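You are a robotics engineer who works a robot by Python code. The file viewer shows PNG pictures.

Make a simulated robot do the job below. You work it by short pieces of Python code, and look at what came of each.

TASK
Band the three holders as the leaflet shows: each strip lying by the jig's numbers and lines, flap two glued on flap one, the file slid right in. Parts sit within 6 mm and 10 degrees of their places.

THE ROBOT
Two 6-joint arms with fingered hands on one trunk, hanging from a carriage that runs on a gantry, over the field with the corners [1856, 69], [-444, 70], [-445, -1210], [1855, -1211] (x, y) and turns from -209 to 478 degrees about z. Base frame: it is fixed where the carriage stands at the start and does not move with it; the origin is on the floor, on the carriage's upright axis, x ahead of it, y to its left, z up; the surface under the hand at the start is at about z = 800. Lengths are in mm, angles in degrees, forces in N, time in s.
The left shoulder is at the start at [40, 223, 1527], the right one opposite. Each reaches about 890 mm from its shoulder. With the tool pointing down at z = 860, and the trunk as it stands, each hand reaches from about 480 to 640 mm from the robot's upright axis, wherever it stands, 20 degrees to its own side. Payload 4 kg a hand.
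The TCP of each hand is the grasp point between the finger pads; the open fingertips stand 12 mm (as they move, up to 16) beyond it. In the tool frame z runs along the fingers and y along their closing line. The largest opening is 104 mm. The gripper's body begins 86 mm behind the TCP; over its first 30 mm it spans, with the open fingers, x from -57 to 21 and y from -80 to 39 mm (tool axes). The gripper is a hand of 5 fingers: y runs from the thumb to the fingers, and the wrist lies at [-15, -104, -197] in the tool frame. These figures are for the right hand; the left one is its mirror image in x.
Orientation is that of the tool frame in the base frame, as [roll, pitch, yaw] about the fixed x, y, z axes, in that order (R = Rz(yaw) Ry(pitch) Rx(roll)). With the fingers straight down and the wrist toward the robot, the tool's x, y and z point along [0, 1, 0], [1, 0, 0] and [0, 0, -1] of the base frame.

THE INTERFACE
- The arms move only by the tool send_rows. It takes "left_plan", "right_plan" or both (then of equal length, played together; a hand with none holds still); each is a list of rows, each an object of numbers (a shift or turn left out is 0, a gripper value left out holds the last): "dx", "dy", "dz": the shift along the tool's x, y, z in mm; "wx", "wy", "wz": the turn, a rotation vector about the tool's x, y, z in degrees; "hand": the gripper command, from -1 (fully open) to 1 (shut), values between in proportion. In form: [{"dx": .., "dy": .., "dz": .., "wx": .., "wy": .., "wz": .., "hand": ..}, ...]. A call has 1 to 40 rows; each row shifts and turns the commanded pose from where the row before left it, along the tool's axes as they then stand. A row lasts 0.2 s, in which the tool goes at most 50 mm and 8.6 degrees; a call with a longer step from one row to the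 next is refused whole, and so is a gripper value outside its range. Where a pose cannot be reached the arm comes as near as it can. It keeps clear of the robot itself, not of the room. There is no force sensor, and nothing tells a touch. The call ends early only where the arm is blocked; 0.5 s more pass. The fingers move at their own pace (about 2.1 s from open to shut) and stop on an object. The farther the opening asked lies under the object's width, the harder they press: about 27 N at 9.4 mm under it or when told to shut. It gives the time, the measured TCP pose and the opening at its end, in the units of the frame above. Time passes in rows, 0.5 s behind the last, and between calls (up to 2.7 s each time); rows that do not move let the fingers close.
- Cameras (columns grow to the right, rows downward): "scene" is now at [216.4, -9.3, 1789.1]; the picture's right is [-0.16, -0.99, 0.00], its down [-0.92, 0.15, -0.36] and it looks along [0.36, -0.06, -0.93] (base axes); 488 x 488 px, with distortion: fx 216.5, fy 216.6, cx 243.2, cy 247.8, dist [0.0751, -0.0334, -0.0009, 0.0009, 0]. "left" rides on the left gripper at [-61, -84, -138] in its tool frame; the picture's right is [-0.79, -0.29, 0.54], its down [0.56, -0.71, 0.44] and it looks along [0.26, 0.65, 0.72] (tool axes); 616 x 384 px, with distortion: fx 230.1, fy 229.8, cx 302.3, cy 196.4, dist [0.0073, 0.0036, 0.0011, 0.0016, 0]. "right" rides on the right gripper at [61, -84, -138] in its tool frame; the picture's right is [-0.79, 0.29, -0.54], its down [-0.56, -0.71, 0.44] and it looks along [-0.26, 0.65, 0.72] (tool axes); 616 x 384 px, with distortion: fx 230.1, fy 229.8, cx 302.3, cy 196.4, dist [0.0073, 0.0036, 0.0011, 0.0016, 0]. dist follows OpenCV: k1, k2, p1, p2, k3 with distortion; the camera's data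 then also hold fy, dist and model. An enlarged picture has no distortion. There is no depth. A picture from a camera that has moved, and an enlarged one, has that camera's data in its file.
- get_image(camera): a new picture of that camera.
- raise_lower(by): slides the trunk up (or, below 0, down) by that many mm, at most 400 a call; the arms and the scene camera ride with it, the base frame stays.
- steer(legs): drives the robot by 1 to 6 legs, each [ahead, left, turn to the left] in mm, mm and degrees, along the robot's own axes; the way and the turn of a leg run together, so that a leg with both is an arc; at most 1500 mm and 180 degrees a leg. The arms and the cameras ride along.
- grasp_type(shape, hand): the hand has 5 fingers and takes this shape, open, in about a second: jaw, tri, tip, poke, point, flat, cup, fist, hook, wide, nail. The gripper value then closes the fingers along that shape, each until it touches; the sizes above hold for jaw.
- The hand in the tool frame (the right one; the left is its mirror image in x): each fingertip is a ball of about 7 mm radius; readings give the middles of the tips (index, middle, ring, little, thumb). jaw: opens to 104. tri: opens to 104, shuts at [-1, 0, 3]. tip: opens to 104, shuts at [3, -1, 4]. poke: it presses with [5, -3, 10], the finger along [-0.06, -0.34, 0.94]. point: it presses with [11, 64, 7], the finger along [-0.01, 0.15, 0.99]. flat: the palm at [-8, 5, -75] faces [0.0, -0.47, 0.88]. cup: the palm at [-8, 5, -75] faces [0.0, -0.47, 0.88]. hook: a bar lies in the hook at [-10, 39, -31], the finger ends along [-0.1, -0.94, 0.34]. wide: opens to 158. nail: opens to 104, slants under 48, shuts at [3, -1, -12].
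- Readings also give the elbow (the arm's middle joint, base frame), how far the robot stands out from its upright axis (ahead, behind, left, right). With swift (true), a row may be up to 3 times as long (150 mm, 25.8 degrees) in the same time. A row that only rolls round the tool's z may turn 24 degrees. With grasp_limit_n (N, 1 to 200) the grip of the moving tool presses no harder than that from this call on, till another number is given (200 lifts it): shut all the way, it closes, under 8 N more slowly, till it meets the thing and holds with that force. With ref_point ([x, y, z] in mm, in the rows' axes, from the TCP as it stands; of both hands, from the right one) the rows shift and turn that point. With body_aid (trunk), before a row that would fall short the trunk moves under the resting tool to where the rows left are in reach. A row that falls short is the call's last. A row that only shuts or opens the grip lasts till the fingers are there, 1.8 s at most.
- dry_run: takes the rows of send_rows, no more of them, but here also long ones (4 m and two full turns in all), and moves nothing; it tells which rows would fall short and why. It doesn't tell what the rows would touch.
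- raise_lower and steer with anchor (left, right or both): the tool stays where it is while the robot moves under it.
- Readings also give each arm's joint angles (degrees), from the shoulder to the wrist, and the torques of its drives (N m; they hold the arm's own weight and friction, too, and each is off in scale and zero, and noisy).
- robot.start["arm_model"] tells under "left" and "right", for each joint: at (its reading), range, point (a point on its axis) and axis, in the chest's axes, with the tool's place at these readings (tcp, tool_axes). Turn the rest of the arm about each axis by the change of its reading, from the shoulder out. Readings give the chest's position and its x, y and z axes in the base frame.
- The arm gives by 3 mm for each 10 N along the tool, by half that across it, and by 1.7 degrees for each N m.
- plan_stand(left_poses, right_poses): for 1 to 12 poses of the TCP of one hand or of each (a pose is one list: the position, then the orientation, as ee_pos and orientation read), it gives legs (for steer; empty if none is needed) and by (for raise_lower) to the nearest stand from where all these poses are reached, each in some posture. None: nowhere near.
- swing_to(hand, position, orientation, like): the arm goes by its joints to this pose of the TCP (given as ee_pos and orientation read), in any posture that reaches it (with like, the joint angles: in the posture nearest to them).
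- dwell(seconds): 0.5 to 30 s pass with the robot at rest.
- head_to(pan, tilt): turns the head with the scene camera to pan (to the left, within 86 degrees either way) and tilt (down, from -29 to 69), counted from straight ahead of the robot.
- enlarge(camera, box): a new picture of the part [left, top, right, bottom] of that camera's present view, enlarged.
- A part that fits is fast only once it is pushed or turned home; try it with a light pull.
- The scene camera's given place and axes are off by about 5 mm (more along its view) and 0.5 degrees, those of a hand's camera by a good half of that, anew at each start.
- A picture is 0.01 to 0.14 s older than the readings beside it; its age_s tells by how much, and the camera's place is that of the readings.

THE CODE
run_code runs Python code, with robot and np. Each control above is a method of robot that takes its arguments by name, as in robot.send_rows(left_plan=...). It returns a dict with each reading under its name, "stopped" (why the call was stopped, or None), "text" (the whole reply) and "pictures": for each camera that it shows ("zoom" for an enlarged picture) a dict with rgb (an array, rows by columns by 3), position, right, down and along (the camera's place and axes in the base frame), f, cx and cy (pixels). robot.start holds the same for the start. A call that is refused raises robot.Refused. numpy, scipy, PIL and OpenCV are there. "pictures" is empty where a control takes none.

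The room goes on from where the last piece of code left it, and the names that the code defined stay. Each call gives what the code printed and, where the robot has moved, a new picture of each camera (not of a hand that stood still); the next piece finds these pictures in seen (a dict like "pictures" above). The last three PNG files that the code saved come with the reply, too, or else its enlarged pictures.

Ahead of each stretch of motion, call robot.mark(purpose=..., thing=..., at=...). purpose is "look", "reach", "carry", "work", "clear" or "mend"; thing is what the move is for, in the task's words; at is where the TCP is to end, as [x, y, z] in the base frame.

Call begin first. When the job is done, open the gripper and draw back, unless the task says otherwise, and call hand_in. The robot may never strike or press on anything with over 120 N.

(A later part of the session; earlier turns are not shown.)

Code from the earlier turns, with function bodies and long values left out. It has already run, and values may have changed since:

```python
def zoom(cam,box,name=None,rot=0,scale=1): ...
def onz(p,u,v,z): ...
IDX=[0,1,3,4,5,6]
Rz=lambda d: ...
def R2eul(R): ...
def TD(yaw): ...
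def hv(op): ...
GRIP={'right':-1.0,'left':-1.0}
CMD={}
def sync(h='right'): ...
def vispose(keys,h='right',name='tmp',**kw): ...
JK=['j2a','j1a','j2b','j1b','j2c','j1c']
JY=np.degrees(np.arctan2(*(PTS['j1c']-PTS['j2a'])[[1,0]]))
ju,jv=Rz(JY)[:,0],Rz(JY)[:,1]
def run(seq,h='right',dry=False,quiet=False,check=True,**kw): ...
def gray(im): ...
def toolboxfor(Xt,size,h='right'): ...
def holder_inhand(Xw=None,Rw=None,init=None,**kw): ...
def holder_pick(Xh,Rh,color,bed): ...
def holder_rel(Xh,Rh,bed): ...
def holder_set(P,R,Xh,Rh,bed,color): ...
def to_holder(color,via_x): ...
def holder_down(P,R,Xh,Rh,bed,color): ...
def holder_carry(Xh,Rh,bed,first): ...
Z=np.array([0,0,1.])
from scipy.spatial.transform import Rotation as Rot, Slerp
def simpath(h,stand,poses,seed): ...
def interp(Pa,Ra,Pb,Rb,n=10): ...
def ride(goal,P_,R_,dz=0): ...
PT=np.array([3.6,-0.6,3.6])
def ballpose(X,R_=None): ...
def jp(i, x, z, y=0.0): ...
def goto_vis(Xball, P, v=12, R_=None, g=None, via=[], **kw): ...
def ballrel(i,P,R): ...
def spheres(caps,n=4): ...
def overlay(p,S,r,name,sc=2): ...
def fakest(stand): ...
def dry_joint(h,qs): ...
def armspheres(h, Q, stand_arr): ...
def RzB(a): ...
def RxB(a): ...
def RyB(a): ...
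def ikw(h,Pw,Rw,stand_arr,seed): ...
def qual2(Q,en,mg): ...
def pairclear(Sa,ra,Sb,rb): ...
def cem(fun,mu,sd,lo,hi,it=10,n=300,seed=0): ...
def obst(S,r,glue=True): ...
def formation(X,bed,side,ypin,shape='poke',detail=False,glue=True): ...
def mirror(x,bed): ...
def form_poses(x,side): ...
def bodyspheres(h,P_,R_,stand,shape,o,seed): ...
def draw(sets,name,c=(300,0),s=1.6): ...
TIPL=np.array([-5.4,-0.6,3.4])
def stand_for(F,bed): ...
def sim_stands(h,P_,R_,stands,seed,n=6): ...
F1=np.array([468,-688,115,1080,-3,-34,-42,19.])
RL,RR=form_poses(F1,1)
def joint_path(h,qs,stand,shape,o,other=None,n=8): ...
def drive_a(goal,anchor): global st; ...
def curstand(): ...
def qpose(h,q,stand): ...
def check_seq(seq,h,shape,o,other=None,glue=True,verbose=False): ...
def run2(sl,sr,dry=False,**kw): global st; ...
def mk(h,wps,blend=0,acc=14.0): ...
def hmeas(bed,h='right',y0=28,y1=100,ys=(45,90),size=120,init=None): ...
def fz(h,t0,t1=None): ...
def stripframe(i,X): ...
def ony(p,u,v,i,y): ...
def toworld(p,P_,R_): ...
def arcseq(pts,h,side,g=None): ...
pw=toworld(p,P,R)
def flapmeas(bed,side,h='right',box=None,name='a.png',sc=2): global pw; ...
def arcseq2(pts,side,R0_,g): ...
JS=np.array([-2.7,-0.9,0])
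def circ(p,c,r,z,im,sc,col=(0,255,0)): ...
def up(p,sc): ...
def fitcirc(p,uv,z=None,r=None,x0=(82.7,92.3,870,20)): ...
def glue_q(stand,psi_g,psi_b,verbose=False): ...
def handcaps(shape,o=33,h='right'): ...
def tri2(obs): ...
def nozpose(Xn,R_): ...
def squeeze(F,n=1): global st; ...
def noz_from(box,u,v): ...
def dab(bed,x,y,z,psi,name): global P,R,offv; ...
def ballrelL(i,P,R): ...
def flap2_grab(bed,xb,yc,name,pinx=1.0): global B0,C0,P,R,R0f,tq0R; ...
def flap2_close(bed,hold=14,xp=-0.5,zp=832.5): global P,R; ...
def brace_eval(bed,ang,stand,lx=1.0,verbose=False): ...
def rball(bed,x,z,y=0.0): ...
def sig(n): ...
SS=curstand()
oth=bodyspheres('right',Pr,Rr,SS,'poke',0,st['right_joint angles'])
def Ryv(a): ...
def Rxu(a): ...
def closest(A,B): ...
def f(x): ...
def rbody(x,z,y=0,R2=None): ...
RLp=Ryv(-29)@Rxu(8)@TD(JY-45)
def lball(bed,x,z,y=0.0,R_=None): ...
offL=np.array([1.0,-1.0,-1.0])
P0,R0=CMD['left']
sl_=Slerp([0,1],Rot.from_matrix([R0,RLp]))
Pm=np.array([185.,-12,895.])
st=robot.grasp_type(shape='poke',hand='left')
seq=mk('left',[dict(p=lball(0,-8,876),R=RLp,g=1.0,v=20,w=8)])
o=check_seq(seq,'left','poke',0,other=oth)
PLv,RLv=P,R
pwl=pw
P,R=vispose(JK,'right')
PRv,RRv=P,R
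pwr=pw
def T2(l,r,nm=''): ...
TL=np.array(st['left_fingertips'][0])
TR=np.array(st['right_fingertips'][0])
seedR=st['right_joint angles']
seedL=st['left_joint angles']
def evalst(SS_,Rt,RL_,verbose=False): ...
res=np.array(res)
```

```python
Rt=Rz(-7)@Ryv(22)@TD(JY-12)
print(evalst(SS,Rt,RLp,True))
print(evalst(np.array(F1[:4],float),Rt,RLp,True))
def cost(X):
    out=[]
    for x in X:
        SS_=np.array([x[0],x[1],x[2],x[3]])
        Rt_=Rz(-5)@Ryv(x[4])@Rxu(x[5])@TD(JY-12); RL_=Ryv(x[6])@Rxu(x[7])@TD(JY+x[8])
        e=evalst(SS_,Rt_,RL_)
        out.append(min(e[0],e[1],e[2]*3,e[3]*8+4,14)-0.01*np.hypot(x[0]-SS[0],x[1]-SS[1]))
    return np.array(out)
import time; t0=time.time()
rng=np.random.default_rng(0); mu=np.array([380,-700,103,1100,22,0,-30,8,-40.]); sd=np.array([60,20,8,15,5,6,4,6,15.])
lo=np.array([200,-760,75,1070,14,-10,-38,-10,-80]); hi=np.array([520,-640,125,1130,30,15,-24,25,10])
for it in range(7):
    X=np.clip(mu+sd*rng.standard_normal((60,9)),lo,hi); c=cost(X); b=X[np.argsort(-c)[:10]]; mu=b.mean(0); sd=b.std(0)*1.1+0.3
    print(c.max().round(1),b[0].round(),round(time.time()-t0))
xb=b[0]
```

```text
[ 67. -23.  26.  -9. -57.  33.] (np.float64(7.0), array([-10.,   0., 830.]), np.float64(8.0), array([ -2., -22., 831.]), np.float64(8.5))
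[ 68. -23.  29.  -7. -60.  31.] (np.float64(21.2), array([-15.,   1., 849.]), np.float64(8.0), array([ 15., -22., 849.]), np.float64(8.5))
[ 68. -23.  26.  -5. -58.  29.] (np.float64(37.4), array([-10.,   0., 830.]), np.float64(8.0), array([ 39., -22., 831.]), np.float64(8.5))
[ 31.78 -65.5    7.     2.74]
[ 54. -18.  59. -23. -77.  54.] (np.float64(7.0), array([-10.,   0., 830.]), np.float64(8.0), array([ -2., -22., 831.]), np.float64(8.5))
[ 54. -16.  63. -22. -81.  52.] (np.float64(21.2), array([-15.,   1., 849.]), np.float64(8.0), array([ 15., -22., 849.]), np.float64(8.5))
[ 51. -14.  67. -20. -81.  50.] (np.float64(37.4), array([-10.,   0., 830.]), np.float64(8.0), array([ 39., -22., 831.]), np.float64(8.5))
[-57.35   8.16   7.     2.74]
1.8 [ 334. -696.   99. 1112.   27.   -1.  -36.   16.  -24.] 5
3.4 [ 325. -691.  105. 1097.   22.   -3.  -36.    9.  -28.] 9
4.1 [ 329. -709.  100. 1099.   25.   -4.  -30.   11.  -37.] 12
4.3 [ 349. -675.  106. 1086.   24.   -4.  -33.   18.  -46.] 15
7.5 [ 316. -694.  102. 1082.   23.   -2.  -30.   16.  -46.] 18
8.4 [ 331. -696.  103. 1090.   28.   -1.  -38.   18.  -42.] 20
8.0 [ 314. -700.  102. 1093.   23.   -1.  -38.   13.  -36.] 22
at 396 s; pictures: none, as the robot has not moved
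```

```python
for SN in [np.array([322,-697,103,1090.]),np.array([325,-685,103,1090.]),np.array([335,-685,104,1085.])]:
  print('stand',SN)
  for ty,tx in [(23,-2),(20,0),(23,-6)]:
    Rt=Rz(-5)@Ryv(ty)@Rxu(tx)@TD(JY-12)
    print(' ',ty,tx,evalst(SN,Rt,Ryv(-32)@Rxu(15)@TD(JY-42)).round())
  for tx in (0,10,20,30):
    Rn=Rxu(tx)@TD(JY-90+9); o=[]
    for Pn in (np.array([142,22,812.]),np.array([200,40,870.]),jp(0,0,826,22)+JS):
        S,r,q,ql=bodyspheres('left',Pn,Rn,SN,'tip',40,seedL); far=np.linalg.norm(S-Pn,axis=1)>45
        o.append((round(ql),round(obst(S[None,far],r[far]).min()),q[IDX].round().tolist()))
    print('  nail',tx,o)
```

```text
stand [ 322. -697.  103. 1090.]
  23 -2 [ 8. 11.  8.  2.]
  20 0 [8. 7. 7. 3.]
  23 -6 [ 8. 15.  8. -0.]
  nail 0 [(-61, 6, [72.0, -12.0, 30.0, 30.0, -87.0, -72.0]), (-62, 54, [77.0, -17.0, 28.0, 29.0, -86.0, -65.0]), (-65, 14, [73.0, -20.0, 27.0, 25.0, -78.0, -64.0])]
  nail 10 [(-56, 4, [85.0, -12.0, 2.0, 35.0, -70.0, -85.0]), (-57, 53, [73.0, -18.0, 35.0, 27.0, -82.0, -70.0]), (-61, 12, [70.0, -22.0, 32.0, 23.0, -75.0, -69.0])]
  nail 20 [(-17, 2, [72.0, -13.0, 27.0, 32.0, -73.0, -86.0]), (-58, 51, [91.0, -18.0, 2.0, 36.0, -60.0, -86.0]), (-57, 10, [85.0, -21.0, 2.0, 31.0, -56.0, -82.0])]
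  nail 30 [(7, -2, [58.0, -14.0, 51.0, 29.0, -75.0, -87.0]), (1, 49, [66.0, -20.0, 45.0, 25.0, -74.0, -82.0]), (-50, 6, [79.0, -22.0, 11.0, 31.0, -53.0, -89.0])]
stand [ 325. -685.  103. 1090.]
  23 -2 [6. 7. 8. 2.]
  20 0 [6. 4. 7. 3.]
  23 -6 [ 6. 11.  8. -0.]
  nail 0 [(-59, 6, [71.0, -12.0, 32.0, 30.0, -89.0, -71.0]), (-61, 54, [77.0, -17.0, 29.0, 29.0, -88.0, -65.0]), (-64, 14, [73.0, -20.0, 28.0, 25.0, -80.0, -64.0])]
  nail 10 [(-54, 4, [85.0, -12.0, 2.0, 35.0, -70.0, -86.0]), (-56, 53, [90.0, -17.0, 2.0, 33.0, -70.0, -78.0]), (-59, 12, [69.0, -22.0, 34.0, 23.0, -75.0, -70.0])]
  nail 20 [(-4, 2, [65.0, -13.0, 40.0, 30.0, -79.0, -83.0]), (-15, 51, [76.0, -18.0, 29.0, 29.0, -75.0, -79.0]), (-55, 10, [85.0, -21.0, 2.0, 32.0, -57.0, -83.0])]
  nail 30 [(13, -2, [55.0, -14.0, 57.0, 28.0, -78.0, -87.0]), (4, 49, [62.0, -20.0, 52.0, 23.0, -77.0, -81.0]), (-51, 6, [66.0, -23.0, 35.0, 23.0, -64.0, -83.0])]
stand [ 335. -685.  104. 1085.]
  23 -2 [7. 7. 8. 2.]
  20 0 [7. 4. 7. 3.]
  23 -6 [ 7. 12.  8. -0.]
  nail 0 [(-60, 6, [72.0, -12.0, 31.0, 30.0, -89.0, -72.0]), (-61, 54, [77.0, -17.0, 29.0, 29.0, -88.0, -66.0]), (-64, 14, [73.0, -20.0, 28.0, 26.0, -81.0, -65.0])]
  nail 10 [(-55, 4, [85.0, -12.0, 2.0, 35.0, -71.0, -86.0]), (-57, 53, [89.0, -17.0, 4.0, 33.0, -72.0, -78.0]), (-59, 12, [69.0, -22.0, 34.0, 24.0, -76.0, -71.0])]
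  nail 20 [(-8, 2, [68.0, -13.0, 36.0, 31.0, -79.0, -84.0]), (-23, 51, [80.0, -18.0, 21.0, 31.0, -73.0, -81.0]), (-55, 10, [85.0, -21.0, 2.0, 32.0, -58.0, -83.0])]
  nail 30 [(11, -2, [57.0, -14.0, 55.0, 29.0, -78.0, -87.0]), (4, 49, [64.0, -20.0, 50.0, 24.0, -77.0, -82.0]), (-51, 6, [68.0, -23.0, 33.0, 24.0, -64.0, -84.0])]
at 396 s; pictures: none, as the robot has not moved
```

```python
for SN in [np.array([322,-697,103,1090.]),np.array([322,-670,108,1090.]),np.array([330,-660,115,1090.]),np.array([380,-650,120,1090.]),np.array([400,-640,130,1090.])]:
  print('stand',SN)
  for tx in (0,15,25):
    Rn=Rxu(tx)@TD(JY+90-9); o=[]
    for Pn in (np.array([142,22,812.]),np.array([200,40,870.]),jp(0,0,826,22)+JS):
        S,r,q,ql=bodyspheres('right',Pn,Rn,SN,'tip',40,[50,-10,0,70,-10,-80,-50]); far=np.linalg.norm(S-Pn,axis=1)>45
        o.append((round(ql),round(obst(S[None,far],r[far]).min()),q[IDX].round().tolist()))
    print('  nail',tx,o)
```

```text
stand [ 322. -697.  103. 1090.]
  nail 0 [(-58, 8, [75.0, -15.0, 22.0, 26.0, -76.0, -58.0]), (-56, 50, [80.0, -10.0, 22.0, 30.0, -83.0, -60.0]), (-56, 12, [77.0, -6.0, 22.0, 31.0, -83.0, -66.0])]
  nail 15 [(-15, 5, [70.0, -18.0, 29.0, 21.0, -68.0, -66.0]), (-3, 47, [70.0, -13.0, 41.0, 24.0, -81.0, -65.0]), (-5, 10, [67.0, -8.0, 39.0, 28.0, -79.0, -71.0])]
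  nail 25 [(4, 3, [58.0, -20.0, 50.0, 14.0, -69.0, -69.0]), (14, 44, [60.0, -15.0, 58.0, 19.0, -80.0, -68.0]), (13, 8, [57.0, -9.0, 57.0, 24.0, -78.0, -73.0])]
stand [ 322. -670.  108. 1090.]
  nail 0 [(-16, 8, [72.0, -12.0, 28.0, 28.0, -80.0, -58.0]), (-4, 50, [72.0, -7.0, 40.0, 30.0, -92.0, -56.0]), (-7, 12, [70.0, -2.0, 37.0, 33.0, -90.0, -62.0])]
  nail 15 [(13, 5, [55.0, -16.0, 58.0, 17.0, -82.0, -61.0]), (16, 47, [58.0, -9.0, 65.0, 23.0, -92.0, -59.0]), (19, 10, [55.0, -4.0, 65.0, 28.0, -89.0, -64.0])]
  nail 25 [(4, 3, [48.0, -18.0, 69.0, 12.0, -78.0, -66.0]), (19, 44, [52.0, -11.0, 75.0, 18.0, -88.0, -64.0]), (23, 8, [48.0, -5.0, 75.0, 24.0, -85.0, -68.0])]
stand [ 330. -660.  115. 1090.]
  nail 0 [(10, 8, [59.0, -6.0, 54.0, 27.0, -91.0, -51.0]), (7, 50, [62.0, 0.0, 61.0, 33.0, -101.0, -49.0]), (10, 12, [58.0, 5.0, 60.0, 37.0, -98.0, -54.0])]
  nail 15 [(21, 5, [49.0, -10.0, 72.0, 18.0, -87.0, -56.0]), (11, 47, [52.0, -2.0, 78.0, 25.0, -97.0, -54.0]), (15, 10, [48.0, 4.0, 78.0, 31.0, -93.0, -57.0])]
  nail 25 [(12, 3, [43.0, -12.0, 80.0, 13.0, -82.0, -62.0]), (16, 44, [47.0, -4.0, 87.0, 20.0, -92.0, -59.0]), (20, 8, [42.0, 3.0, 87.0, 28.0, -88.0, -62.0])]
stand [ 380. -650.  120. 1090.]
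  nail 0 [(12, 8, [58.0, -5.0, 56.0, 26.0, -90.0, -47.0]), (8, 50, [60.0, 1.0, 65.0, 31.0, -100.0, -45.0]), (10, 12, [55.0, 6.0, 65.0, 36.0, -98.0, -49.0])]
  nail 15 [(21, 5, [49.0, -9.0, 73.0, 16.0, -86.0, -53.0]), (12, 47, [51.0, -2.0, 80.0, 23.0, -96.0, -50.0]), (15, 10, [46.0, 4.0, 82.0, 29.0, -93.0, -53.0])]
  nail 25 [(12, 3, [43.0, -12.0, 80.0, 9.0, -80.0, -58.0]), (17, 44, [46.0, -5.0, 88.0, 17.0, -91.0, -56.0]), (21, 8, [40.0, 3.0, 90.0, 24.0, -87.0, -58.0])]
stand [ 400. -640.  130. 1090.]
  nail 0 [(13, 8, [50.0, 4.0, 73.0, 30.0, -95.0, -39.0]), (4, 50, [52.0, 12.0, 80.0, 38.0, -104.0, -36.0]), (8, 12, [45.0, 19.0, 81.0, 45.0, -100.0, -38.0])]
  nail 15 [(19, 5, [42.0, 0.0, 85.0, 19.0, -89.0, -45.0]), (10, 44, [44.0, 9.0, 93.0, 28.0, -98.0, -42.0]), (15, 10, [37.0, 17.0, 94.0, 36.0, -93.0, -43.0])]
  nail 25 [(25, 3, [37.0, -3.0, 91.0, 12.0, -83.0, -51.0]), (15, 42, [39.0, 7.0, 99.0, 21.0, -93.0, -47.0]), (21, 8, [32.0, 16.0, 101.0, 30.0, -87.0, -47.0])]
at 396 s; pictures: none, as the robot has not moved
```

```python
SN=np.array([322,-697,103,1095.])
RLq=Ryv(-32)@Rxu(15)@TD(JY-42)
Pr0,Rr0=CMD['right']
PrA=Pr0+Z*55+ju*45-jv*5; RrA=Slerp([0,1],Rot.from_matrix([Rr0,Rz(-5)@Ryv(23)@Rxu(-2)@TD(JY-12)]))(0.2).as_matrix()
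PlA=lball(0,-12,880,0,RLq)
for t in np.linspace(0,1,5):
    S_=SS*(1-t)+np.r_[SN[:3],SS[3]]*t
    A=bodyspheres('left',PlA,RLq,S_,'poke',0,seedL); B=bodyspheres('right',PrA,RrA,S_,'poke',0,seedR)
    print(S_.round(),round(A[3]),A[2][IDX].round(),round(B[3]),B[2][IDX].round(),closest(A,B)[0])
for zc in (1112,1100,1090):
    print(zc,evalst(np.r_[SN[:3],zc],Rz(-5)@Ryv(23)@Rxu(-2)@TD(JY-12),RLq))
```

```text
[ 204. -704.   78. 1113.] 27 [ 39.  -4.  86.  28. -61. -12.] 10 [ 55. -17.  56.  30. -60. -11.] 59.4
[ 234. -702.   84. 1113.] 21 [ 42.  -8.  81.  30. -62. -17.] 13 [ 50. -14.  67.  26. -63.  -6.] 59.4
[ 263. -700.   90. 1113.] 15 [ 45. -11.  74.  32. -62. -23.] 17 [ 45. -11.  76.  23. -64.  -0.] 59.4
[ 293. -699.   97. 1113.] 11 [ 49. -15.  66.  35. -61. -28.] 21 [ 41.  -7.  83.  21. -65.   5.] 59.4
[ 322. -697.  103. 1113.] 9 [ 54. -17.  56.  38. -60. -33.] 27 [ 37.  -3.  90.  19. -66.  11.] 59.4
1112 [6.84 9.98 7.5  1.64]
1100 [ 8.51 10.29  7.5   1.64]
1090 [ 8.23 10.6   7.5   1.64]
at 396 s; pictures: none, as the robot has not moved
```

```python
robot.mark(purpose='mend',thing='red strip',at=[float(v) for v in PrA.round()])
sr=mk('right',[dict(p=Pr0+Z*8+ju*6,v=6),dict(p=PrA,R=RrA,v=22,w=8)],blend=4)
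sl=mk('left',[dict(p=PlA,R=RLq,v=6,w=3)])
run2(sl,sr)
drive_a([319,-697,102.5],'both')
print(st['left_ee_pos'],PlA,st['left_joint angles'],st['clock'])
st=robot.grasp_type(shape='tip',hand='right'); GRIP['right']=-1.0
print(st['stopped'],st['right_opening'],st['clock'])
sync('left');sync('right')
P,R=vispose(JK,'left'); PLv,RLv=P,R
flapmeas(0,-1,h='left',box=[270,200,400,310],name='a.png',sc=2); pwl=pw
```

```text
left [232.7, 35.4, 881.9] meas-cmd [ 1.9 -0.8 -0.9] open 0.0 tq [20.08, -1.49, -0.19, 7.6, -0.24, 0.97, -0.05]
right [317.3, 36.5, 888.2] meas-cmd [-0.5 -0.2  0.8] open 0.1 tq [19.27, -4.8, -0.05, 6.23, -0.1, 0.66, 0.17]
base [ 319.8 -697.2  103.4] None [312.2, 36.7, 887.6] [37.9, -3.0, 0.0, 89.2, 19.4, -65.9, 9.8]
[224.7, 35.3, 882.7] [230.81  36.17 882.76] [53.8, -17.7, 0.0, 56.9, 37.8, -59.6, -32.8] 402.8
None 96.5 403.7
vis [228.85  36.12 882.27] [147.71  14.43 144.65] n 4 rms 0.02 read [224.31  36.27 881.91] vis-cmd [ 4.65  0.62 -0.53]
at 404 s; pictures: scene, right, left, a.png
```

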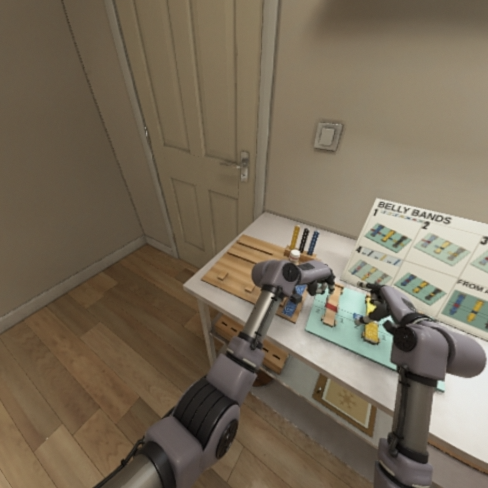

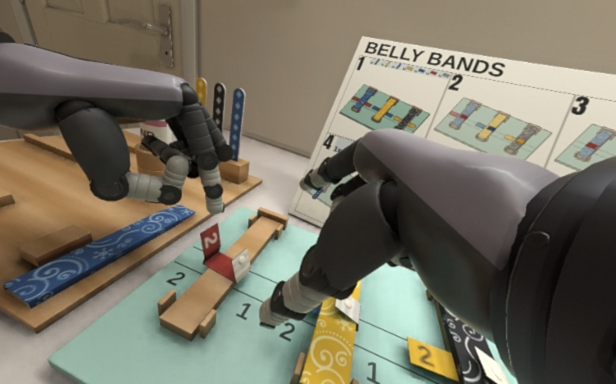

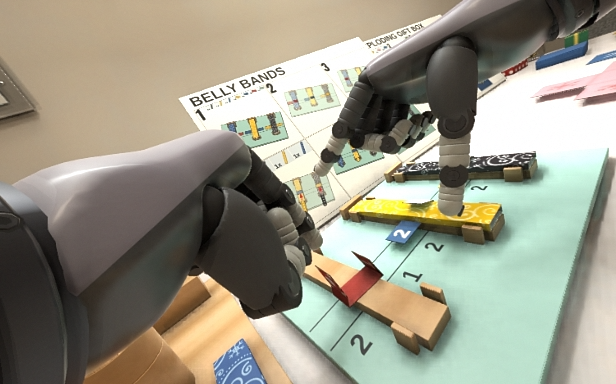

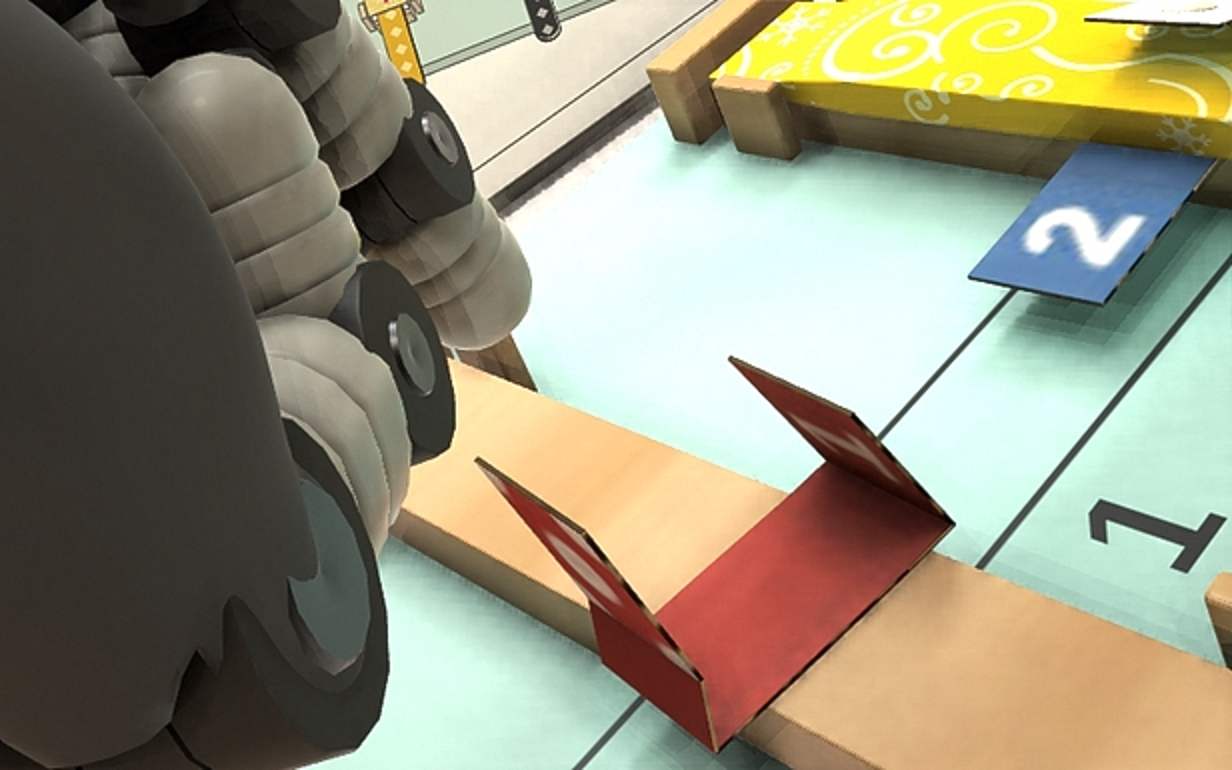

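```python
P,R=vispose(JK,'right'); PRv,RRv=P,R
flapmeas(0,-1,h='right',box=[180,215,280,295],name='b.png',sc=2); pwr=pw
```

```text
vis [313.    37.4  887.82] [ 155.46  -26.46 -157.86] n 3 rms 0.02 read [310.1   36.69 886.85] vis-cmd [ 1.3   0.8  -1.48]
at 404 s; pictures: b.png
```

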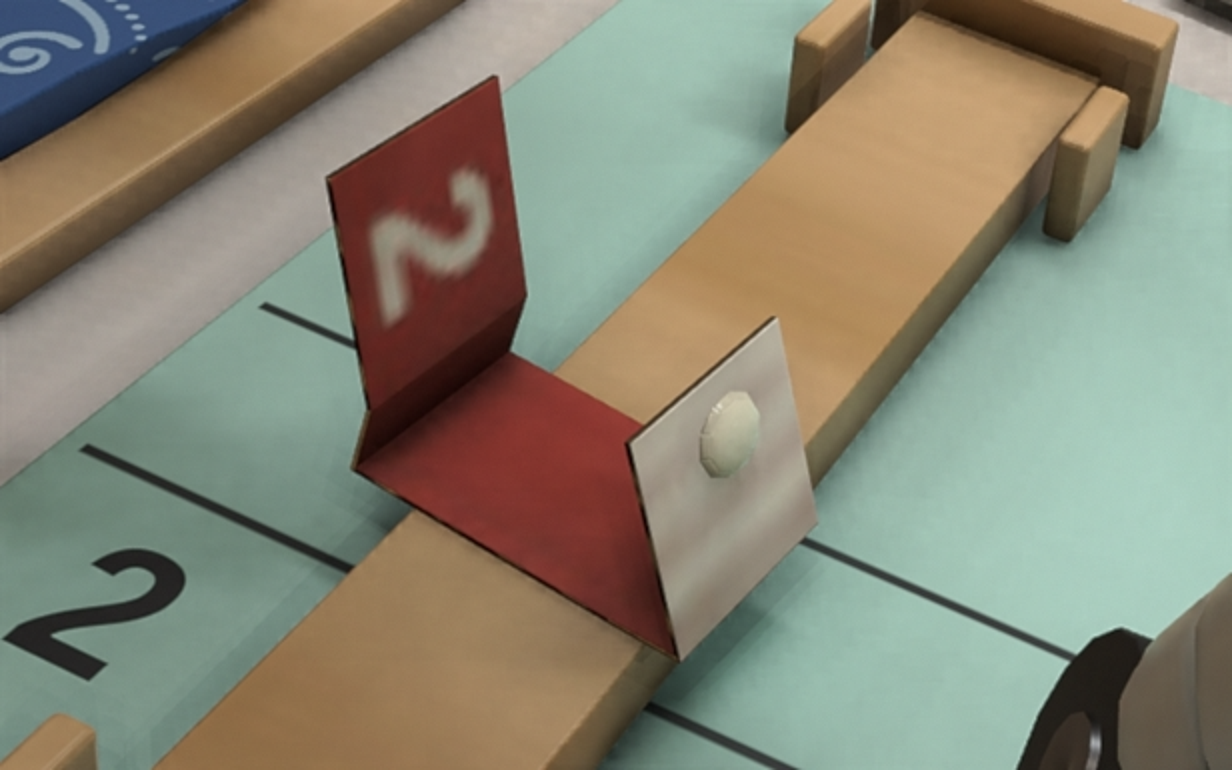

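```python
T2((853,412),(629,443),'f1 end front')
T2((730,357),(777,317),'f1 end rear')
T2((954,523),(679,659),'B front')
T2((828,461),(817,524),'B rear')
T2((583,532),(329,177),'f2 end front')
T2((476,459),(497,76),'f2 end rear')
T2((703,682),(368,412),"B' front")
T2((590,601),(526,295),"B' rear")
T2((717,751),(355,468),"A' front")
T2((601,661),(510,350),"A' rear")
TL=np.array(st['left_fingertips'][0]); print('left ball',stripframe(0,PLv+RLv@TL))
```

```text
f1 end front [ 10.5 -14.3 845.8] [0.0, 0.0]
f1 end rear [ 12.9   6.7 845.5] [0.08, 0.08]
B front [ 18.  -15.1 823.1] [0.02, 0.02]
B rear [ 20.4   5.8 822.6] [0.06, 0.06]
f2 end front [-24.6 -10.1 857.2] [0.01, 0.01]
f2 end rear [-22.3  10.8 857. ] [0.02, 0.02]
B' front [-19.6 -10.8 831.4] [0.03, 0.03]
B' rear [-17.4  10.2 831.1] [0.19, 0.19]
A' front [-21.5 -10.4 822.6] [0.06, 0.06]
A' rear [-19.2  10.7 822.5] [0.02, 0.02]
left ball [-17.66   0.83 880.76]
at 404 s; pictures: none, as the robot has not moved
```

```python
Rt=Rz(-6.5)@Ryv(24)@Rxu(-3)@TD(JY-12)
tgt=jp(0,13.6,840.4,-3.9)
Ph=tgt+Z*17+ju*2+JS-Rt@PT-np.array([0.5,0.5,-0.5])
sr=mk('right',[dict(p=Ph+Z*12+ju*14,R=Slerp([0,1],Rot.from_matrix([CMD['right'][1],Rt]))(0.85).as_matrix(),g=hv(27.5),v=12,w=5),dict(p=Ph,R=Rt,v=8)],blend=5)
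sr=[(p,R_,hv(27.5)) for p,R_,g in sr]
offL=np.array([1.3,-0.3,-0.5])
sl=mk('left',[dict(p=lball(0,-14,872,-2,RLq),R=RLq,v=3)])
print(len(sr)); o=check_seq(sr,'right','tip',30,other=bodyspheres('left',sl[-1][0],RLq,curstand(),'poke',0,st['left_joint angles']))
assert o[:,-3].min()>1
robot.mark(purpose='mend',thing='flap one of the red strip',at=[float(v) for v in (Ph-Z*17).round()])
run2(sl,sr,grasp_limit_n=30)
P,R=vispose(JK,'right'); print(ballrel(0,P,R)); PRv,RRv=P,R
flapmeas(0,-1,h='right',box=[240,190,360,290],name='b.png',sc=2); pwr=pw
PLv,RLv=vispose(JK,'left'); print('left ball',stripframe(0,PLv+RLv@np.array(st['left_fingertips'][0])))
```

```text
9
min qual 15 obst 16 other 22
left [229.4, 33.6, 873.9] meas-cmd [ 0.7  0.3 -0.4] open 0.0 tq [22.34, -4.33, -0.03, 8.01, 0.26, 0.67, -0.05]
right [266.5, 30.5, 859.2] meas-cmd [-3.1 -0.3 -0.5] open 27.0 tq [18.7, -3.33, 0.2, 5.84, -0.88, 0.54, 0.12]
vis [270.01  31.33 857.  ] [-171.73  -23.08  165.84] n 1 rms 0.00 read [267.16  30.28 857.24] vis-cmd [ 0.43  0.51 -2.7 ]
[[ 14.85  15.83 853.27]
 [ 10.1  -26.21 857.76]]
vis [233.4   33.7  874.38] [148.31  14.25 143.8 ] n 4 rms 0.04 read [229.23  33.43 873.77] vis-cmd [4.69 0.4  0.12]
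left ball [-13.42  -2.11 872.84]
at 406 s; pictures: scene, right, left, b.png
```

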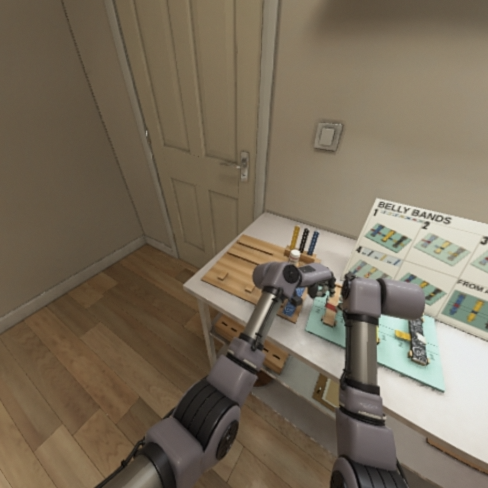

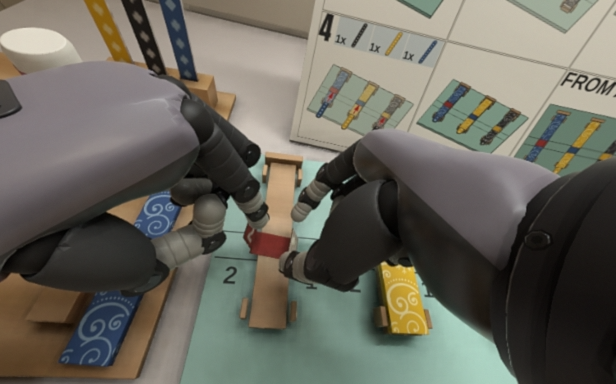

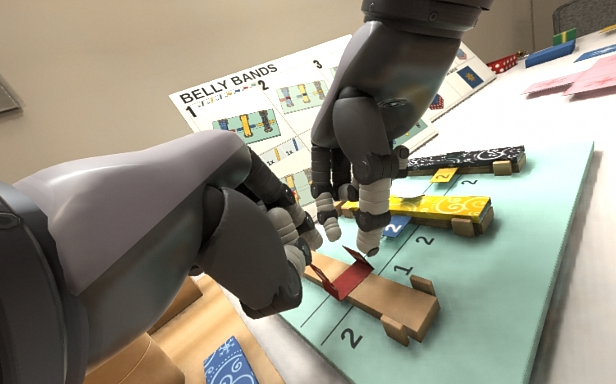

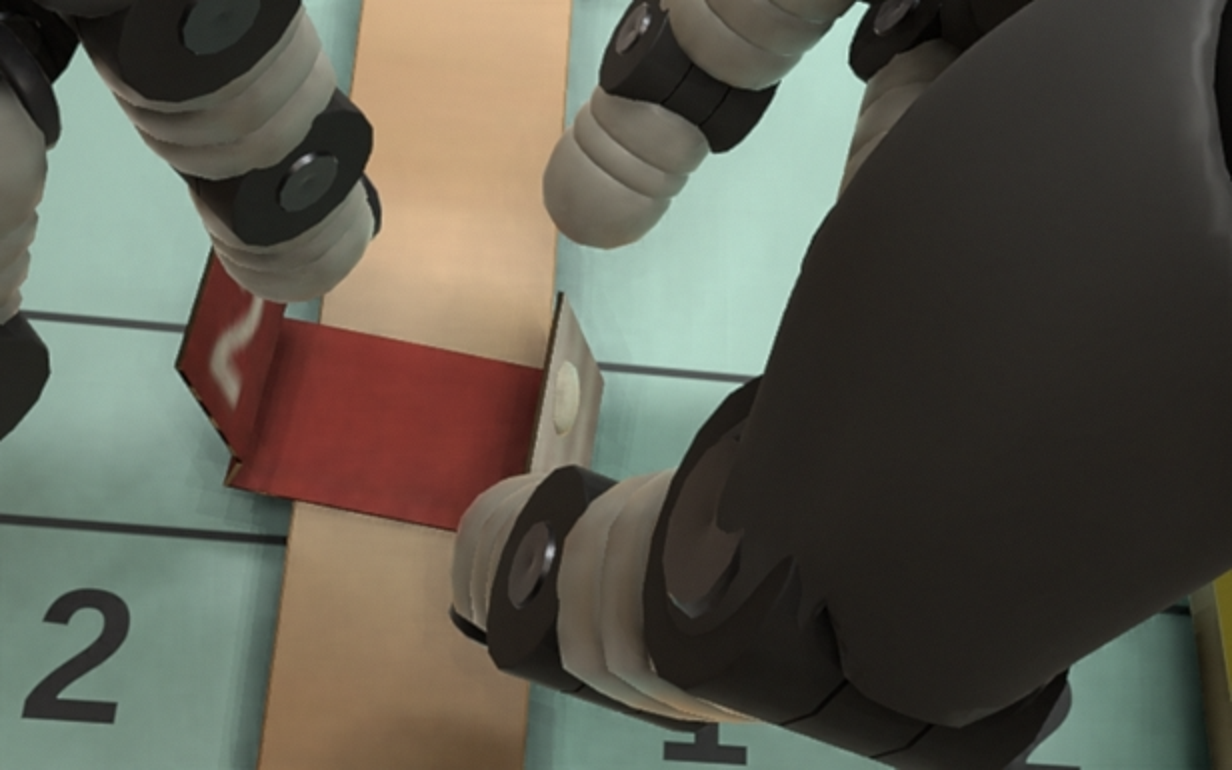

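```python
bm=ballrel(0,PRv,RRv).mean(0)
Pc,Rc=CMD['right']; mid=Pc+Rc@PT
R1=Rxu(5)@Rc
mid1=mid+ju*(13.6-bm[0]-0.5)+jv*(-3.9-bm[1])+Z*(840.2-bm[2])
seq=mk('right',[dict(p=mid1-R1@PT,R=R1,v=6)])
seq+=[(seq[-1][0],R1,hv(14))]
run(seq,'right',check=False,grasp_limit_n=3)
P,R=vispose(JK,'right'); print(ballrel(0,P,R))
flapmeas(0,-1,h='right',box=[240,190,360,290],name='b.png',sc=2); pwr=pw
zoom('left',[300,220,410,320],'a.png',scale=2);
```

```text
stopped: None | t 408.1 | pos [269.5, 32.0, 844.9] ori [-177.0, -24.1, 168.0] open 14.3 tip
   q [46.9, -14.4, 0.0, 70.1, -10.6, -76.6, 38.1] chest [317.1, -698.3, 1112.5] tips [[7.4, 12.9, 4.1], [-10.0, -3.5, -46.8], [-26.2, -7.5, -54.9], [-41.8, -10.1, -62.0], [-0.5, -13.3, 3.0]]
   rows 4 meas-cmd [-0.59 -0.01  0.56] rot [-0.05 -0.31  0.  ]
vis [271.4   33.49 842.41] [-177.    -24.28  167.89] n 1 rms 0.00 read [268.46  32.25 842.58] vis-cmd [ 1.3   1.48 -1.93]
[[ 14.63  11.68 841.11]
 [ 14.59 -15.69 840.11]]
at 408 s; pictures: scene, right, b.png, a.png
```

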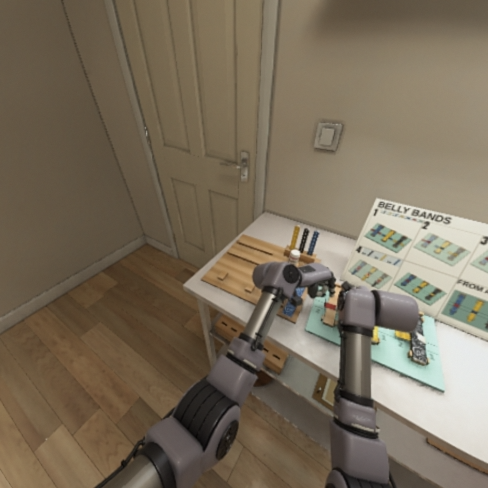

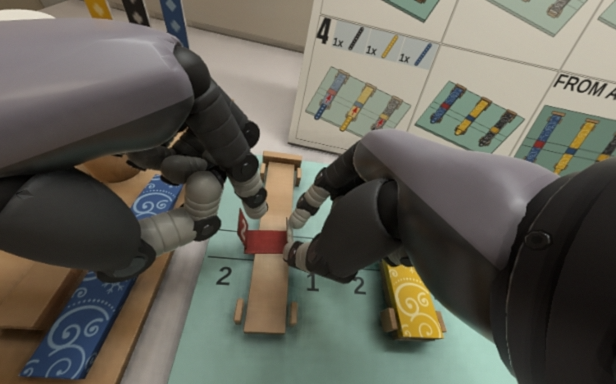

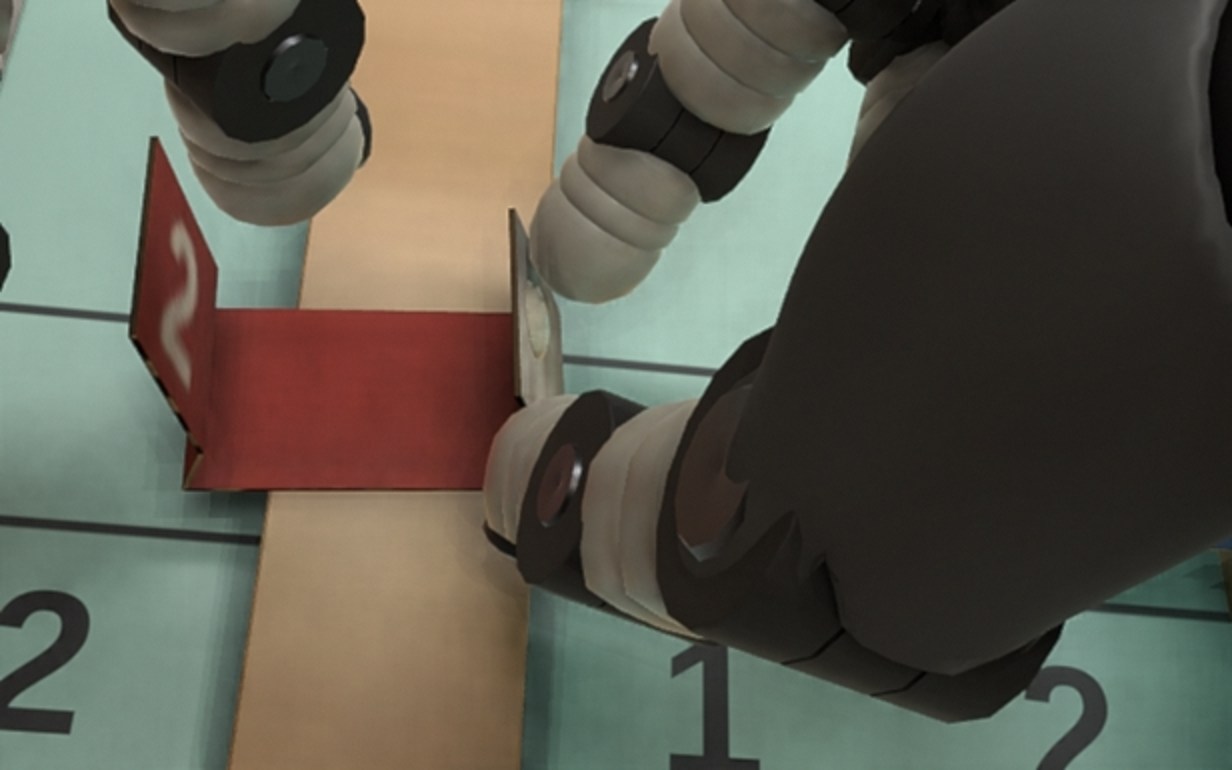

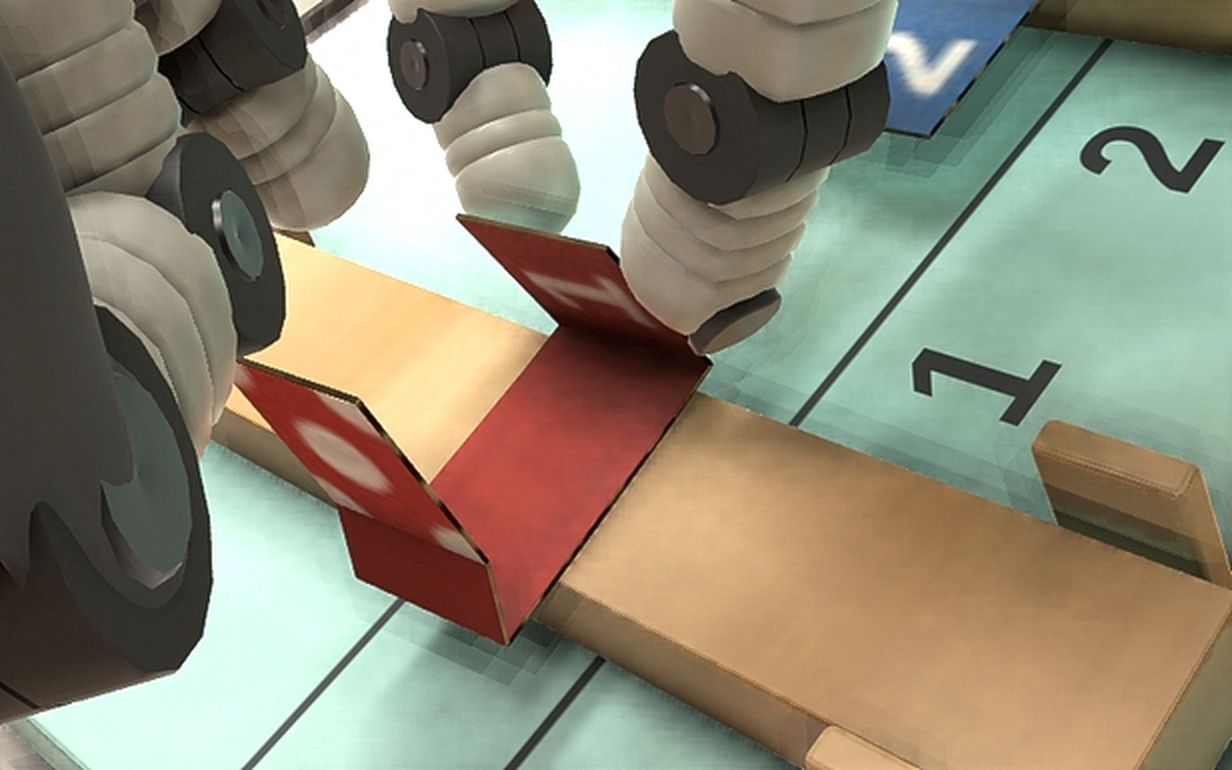

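```python
flapmeas(0,-1,h='right',box=[240,190,360,290],name=None or 'b.png',sc=2); pwr=pw
P,R=PLv,RLv
flapmeas(0,-1,h='left',box=[300,220,410,320],name='a.png',sc=2); pwl=pw
T2((610,248),(520,402),'f1 end front')
T2((458,216),(512,210),'f1 end rear')
T2((359,400),(131,333),'f2 end front')
T2((238,357),(154,138),'f2 end rear')
T2((489,563),(201,453),"B' front")
T2((508,644),(184,487),"A' front")
for nm,(u,v) in [('B front',(712,362)),('B rear',(560,325)),("A' rear",(356,577))]: print(nm,stripframe(0,onz(pwl,u/2,v/2,822.6)))
```

```text
f1 end front [  9.4 -10.3 846. ] [0.23, 0.23]
f1 end rear [  7.4  10.7 845.8] [0.07, 0.07]
f2 end front [-25.5 -12.9 857.4] [0.05, 0.05]
f2 end rear [-26.7   7.  856.2] [1.19, 1.19]
B' front [-20.5 -12.3 831.7] [0.02, 0.02]
A' front [-22.5 -12.3 822.8] [0.02, 0.02]
B front [ 17.65  -8.24 822.6 ]
B rear [ 15.24  12.47 822.6 ]
A' rear [-24.55   8.62 822.6 ]
at 408 s; pictures: b.png, a.png
```

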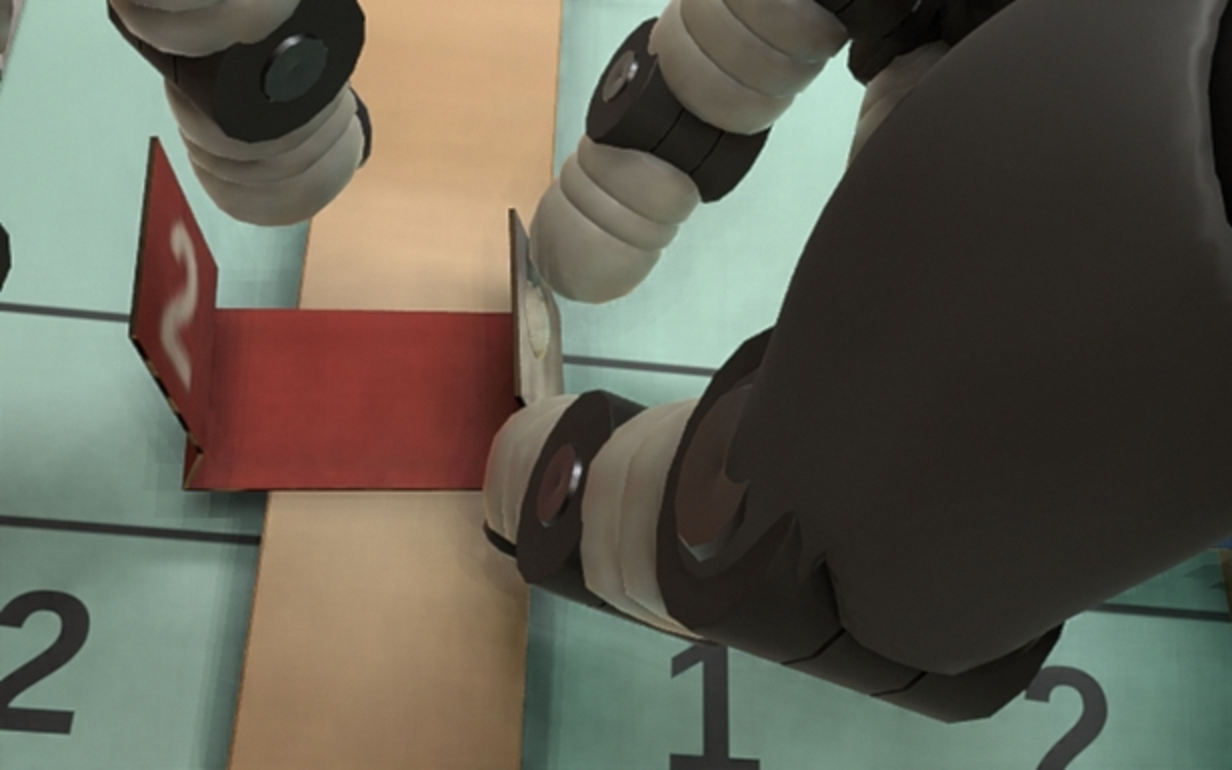

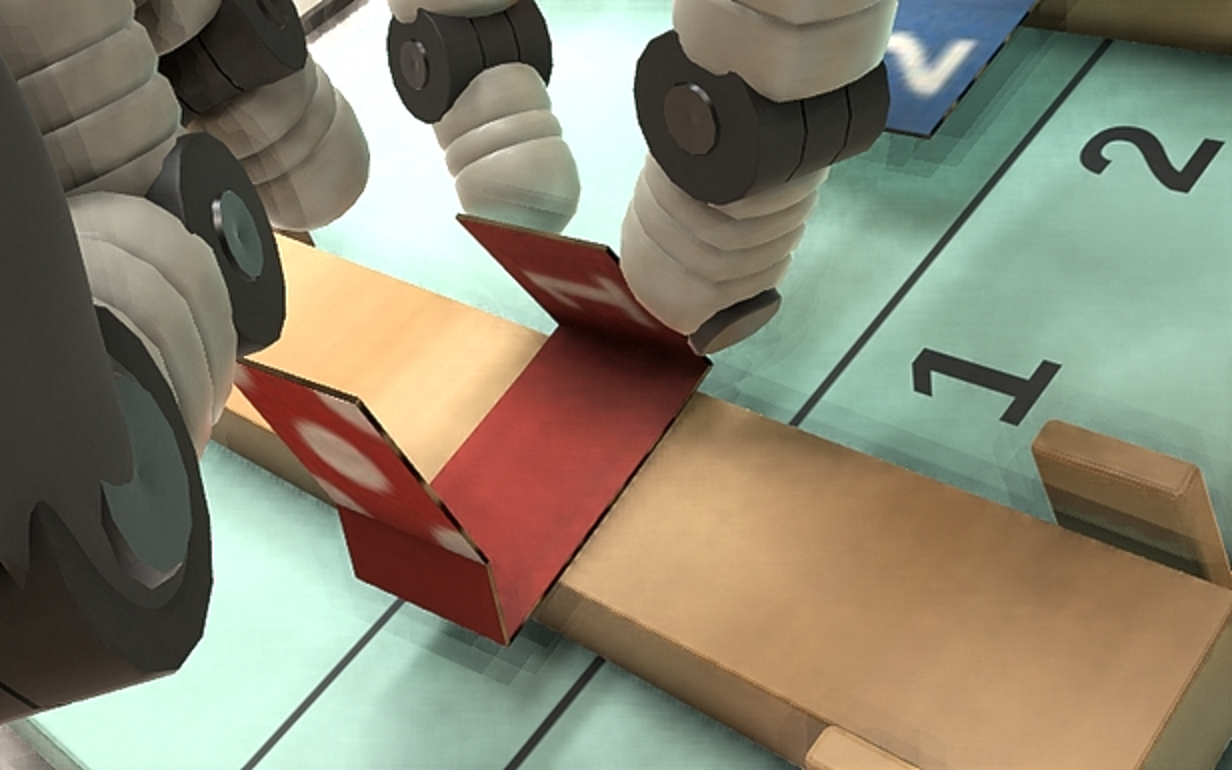

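```python
Pc,Rc=CMD['right']; bm=np.array([14.6,-2.0,840.6]); mid=Pc+Rc@PT
R1=Rz(8)@Rc; mid1=mid+ju*(18.3-bm[0])+jv*(1.5-bm[1])+Z*(839.5-bm[2])
sr=[(Pc,Rc,hv(27.5))]*2+[(p,R_,hv(27.5)) for p,R_,g in mk('right',[dict(p=mid1-R1@PT,R=R1,v=2,w=2.5)])]
tq0L=list(st['left_joint torques'])
PL0=CMD['left'][0]; PLpin=PL0+ju*0.3+jv*1.3+Z*(827.6-872.84)
sl=mk('left',[dict(p=PL0+ju*2.5+jv*1.3-Z*22,v=12),dict(p=PLpin+Z*6,v=8),dict(p=PLpin,v=3)],blend=4)
robot.mark(purpose='mend',thing='red strip',at=[float(v) for v in PLpin.round()])
run2(sl,sr,grasp_limit_n=30)
print(fz('left',tq0L))
PLv,RLv=vispose(JK,'left'); print('left ball',stripframe(0,PLv+RLv@np.array(st['left_fingertips'][0])))
P,R=vispose(JK,'right'); print(ballrel(0,P,R)); PRv,RRv=P,R
flapmeas(0,-1,h='right',box=[240,190,360,290],name='b.png',sc=2); pwr=pw
```

```text
left [227.4, 35.6, 830.2] meas-cmd [-1.5  1.   1.2] open 0.0 tq [21.48, -4.03, 0.0, 7.58, 0.2, 0.57, -0.08]
right [272.2, 37.8, 841.9] meas-cmd [-1.2  1.3 -1.3] open 26.8 tq [18.35, -3.27, 0.4, 5.93, -0.76, 0.65, 0.18]
(array([ 0.69, -0.18,  0.  ,  0.44,  0.11,  0.11,  0.02]), array([ 0.8,  3.4,  nan,  0.7, -0.4,  1. ,  nan]))
vis [232.49  34.58 829.03] [148.22  14.34 143.78] n 4 rms 0.03 read [227.83  35.32 829.52] vis-cmd [ 3.6  -0.04  0.01]
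left ball [-12.28   0.31 827.95]
vis [274.12  37.79 841.43] [-176.74  -24.6   175.45] n 3 rms 0.02 read [270.83  36.68 840.89] vis-cmd [ 0.69  1.27 -1.82]
[[ 17.63  22.   840.4 ]
 [ 17.28 -21.05 839.36]]
at 410 s; pictures: scene, right, left, b.png
```

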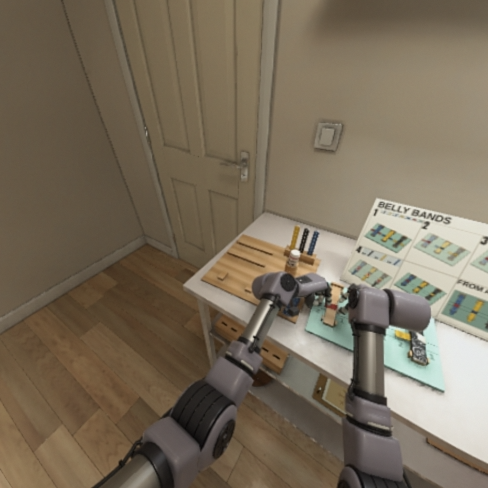

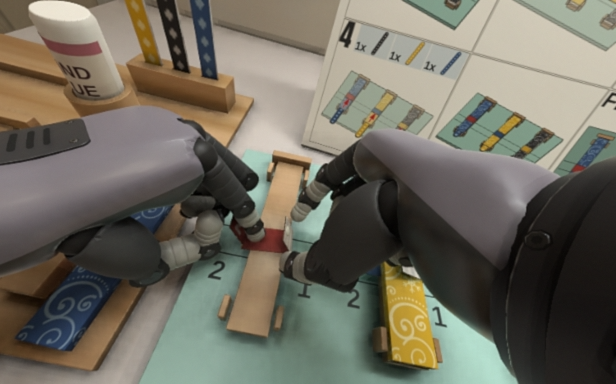

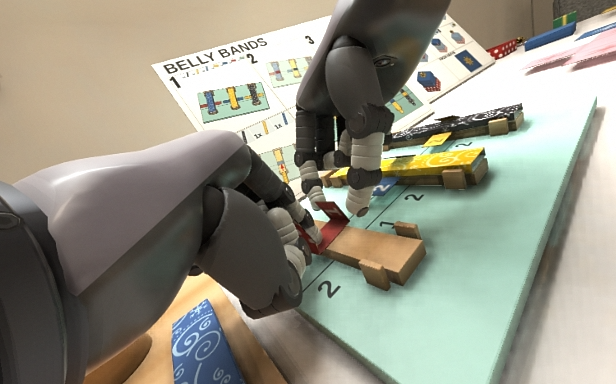

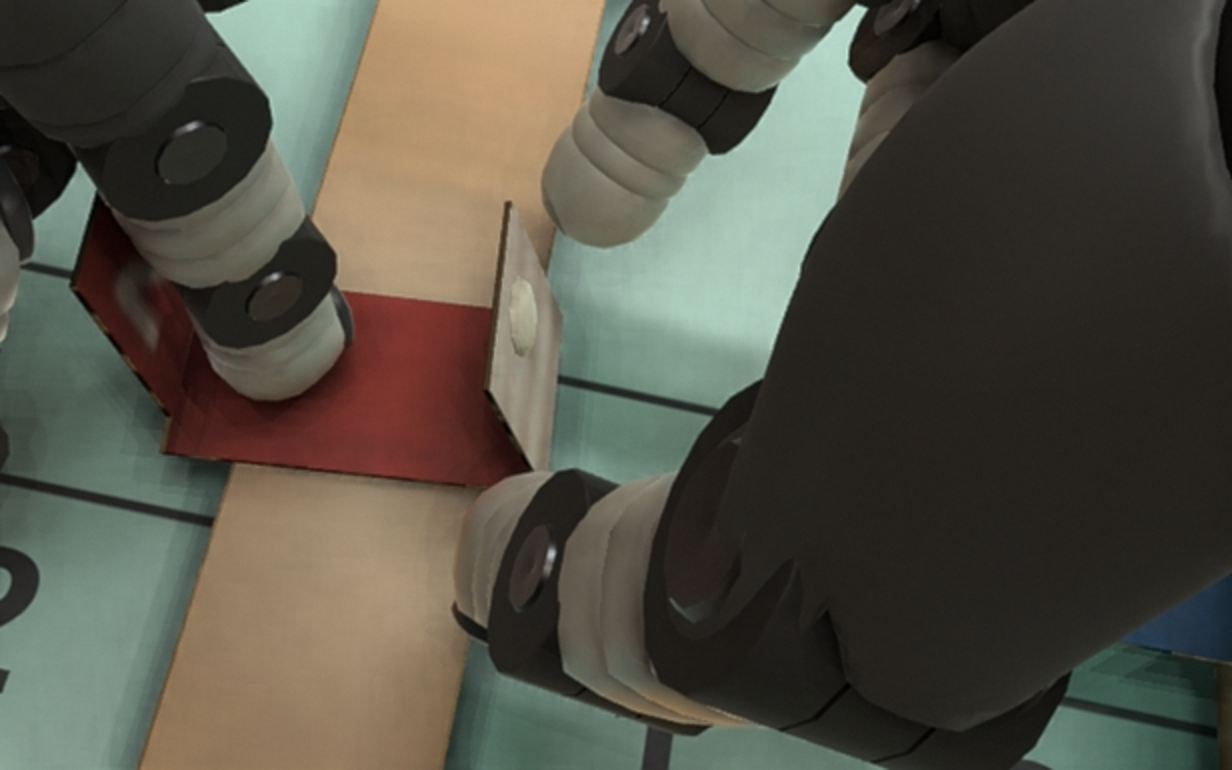

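```python
PL0=CMD['left'][0]
run(mk('left',[dict(p=PL0-Z*1.3,v=2),dict(p=PL0-Z*1.3+ju*8.0,v=2.5)]),'left',check=False,quiet=True)
print(fz('left',tq0L)[1])
PLv,RLv=vispose(JK,'left'); print('left ball',stripframe(0,PLv+RLv@np.array(st['left_fingertips'][0])))
P,R=PRv,RRv
flapmeas(0,-1,h='right',box=[240,190,360,290],name='b.png',sc=2); pwr=pw
P,R=PLv,RLv
flapmeas(0,-1,h='left',box=[285,180,385,270],name='a.png',sc=2); pwl=pw
```

```text
[ 4.9 -3.6  nan  4.5  2.1  5.5  nan]
vis [238.85  37.12 830.13] [148.17  14.18 143.77] n 4 rms 0.04 read [235.35  38.12 831.34] vis-cmd [2.   1.74 2.4 ]
left ball [ -9.03  -1.51 827.77]
at 412 s; pictures: scene, left, b.png, a.png
```

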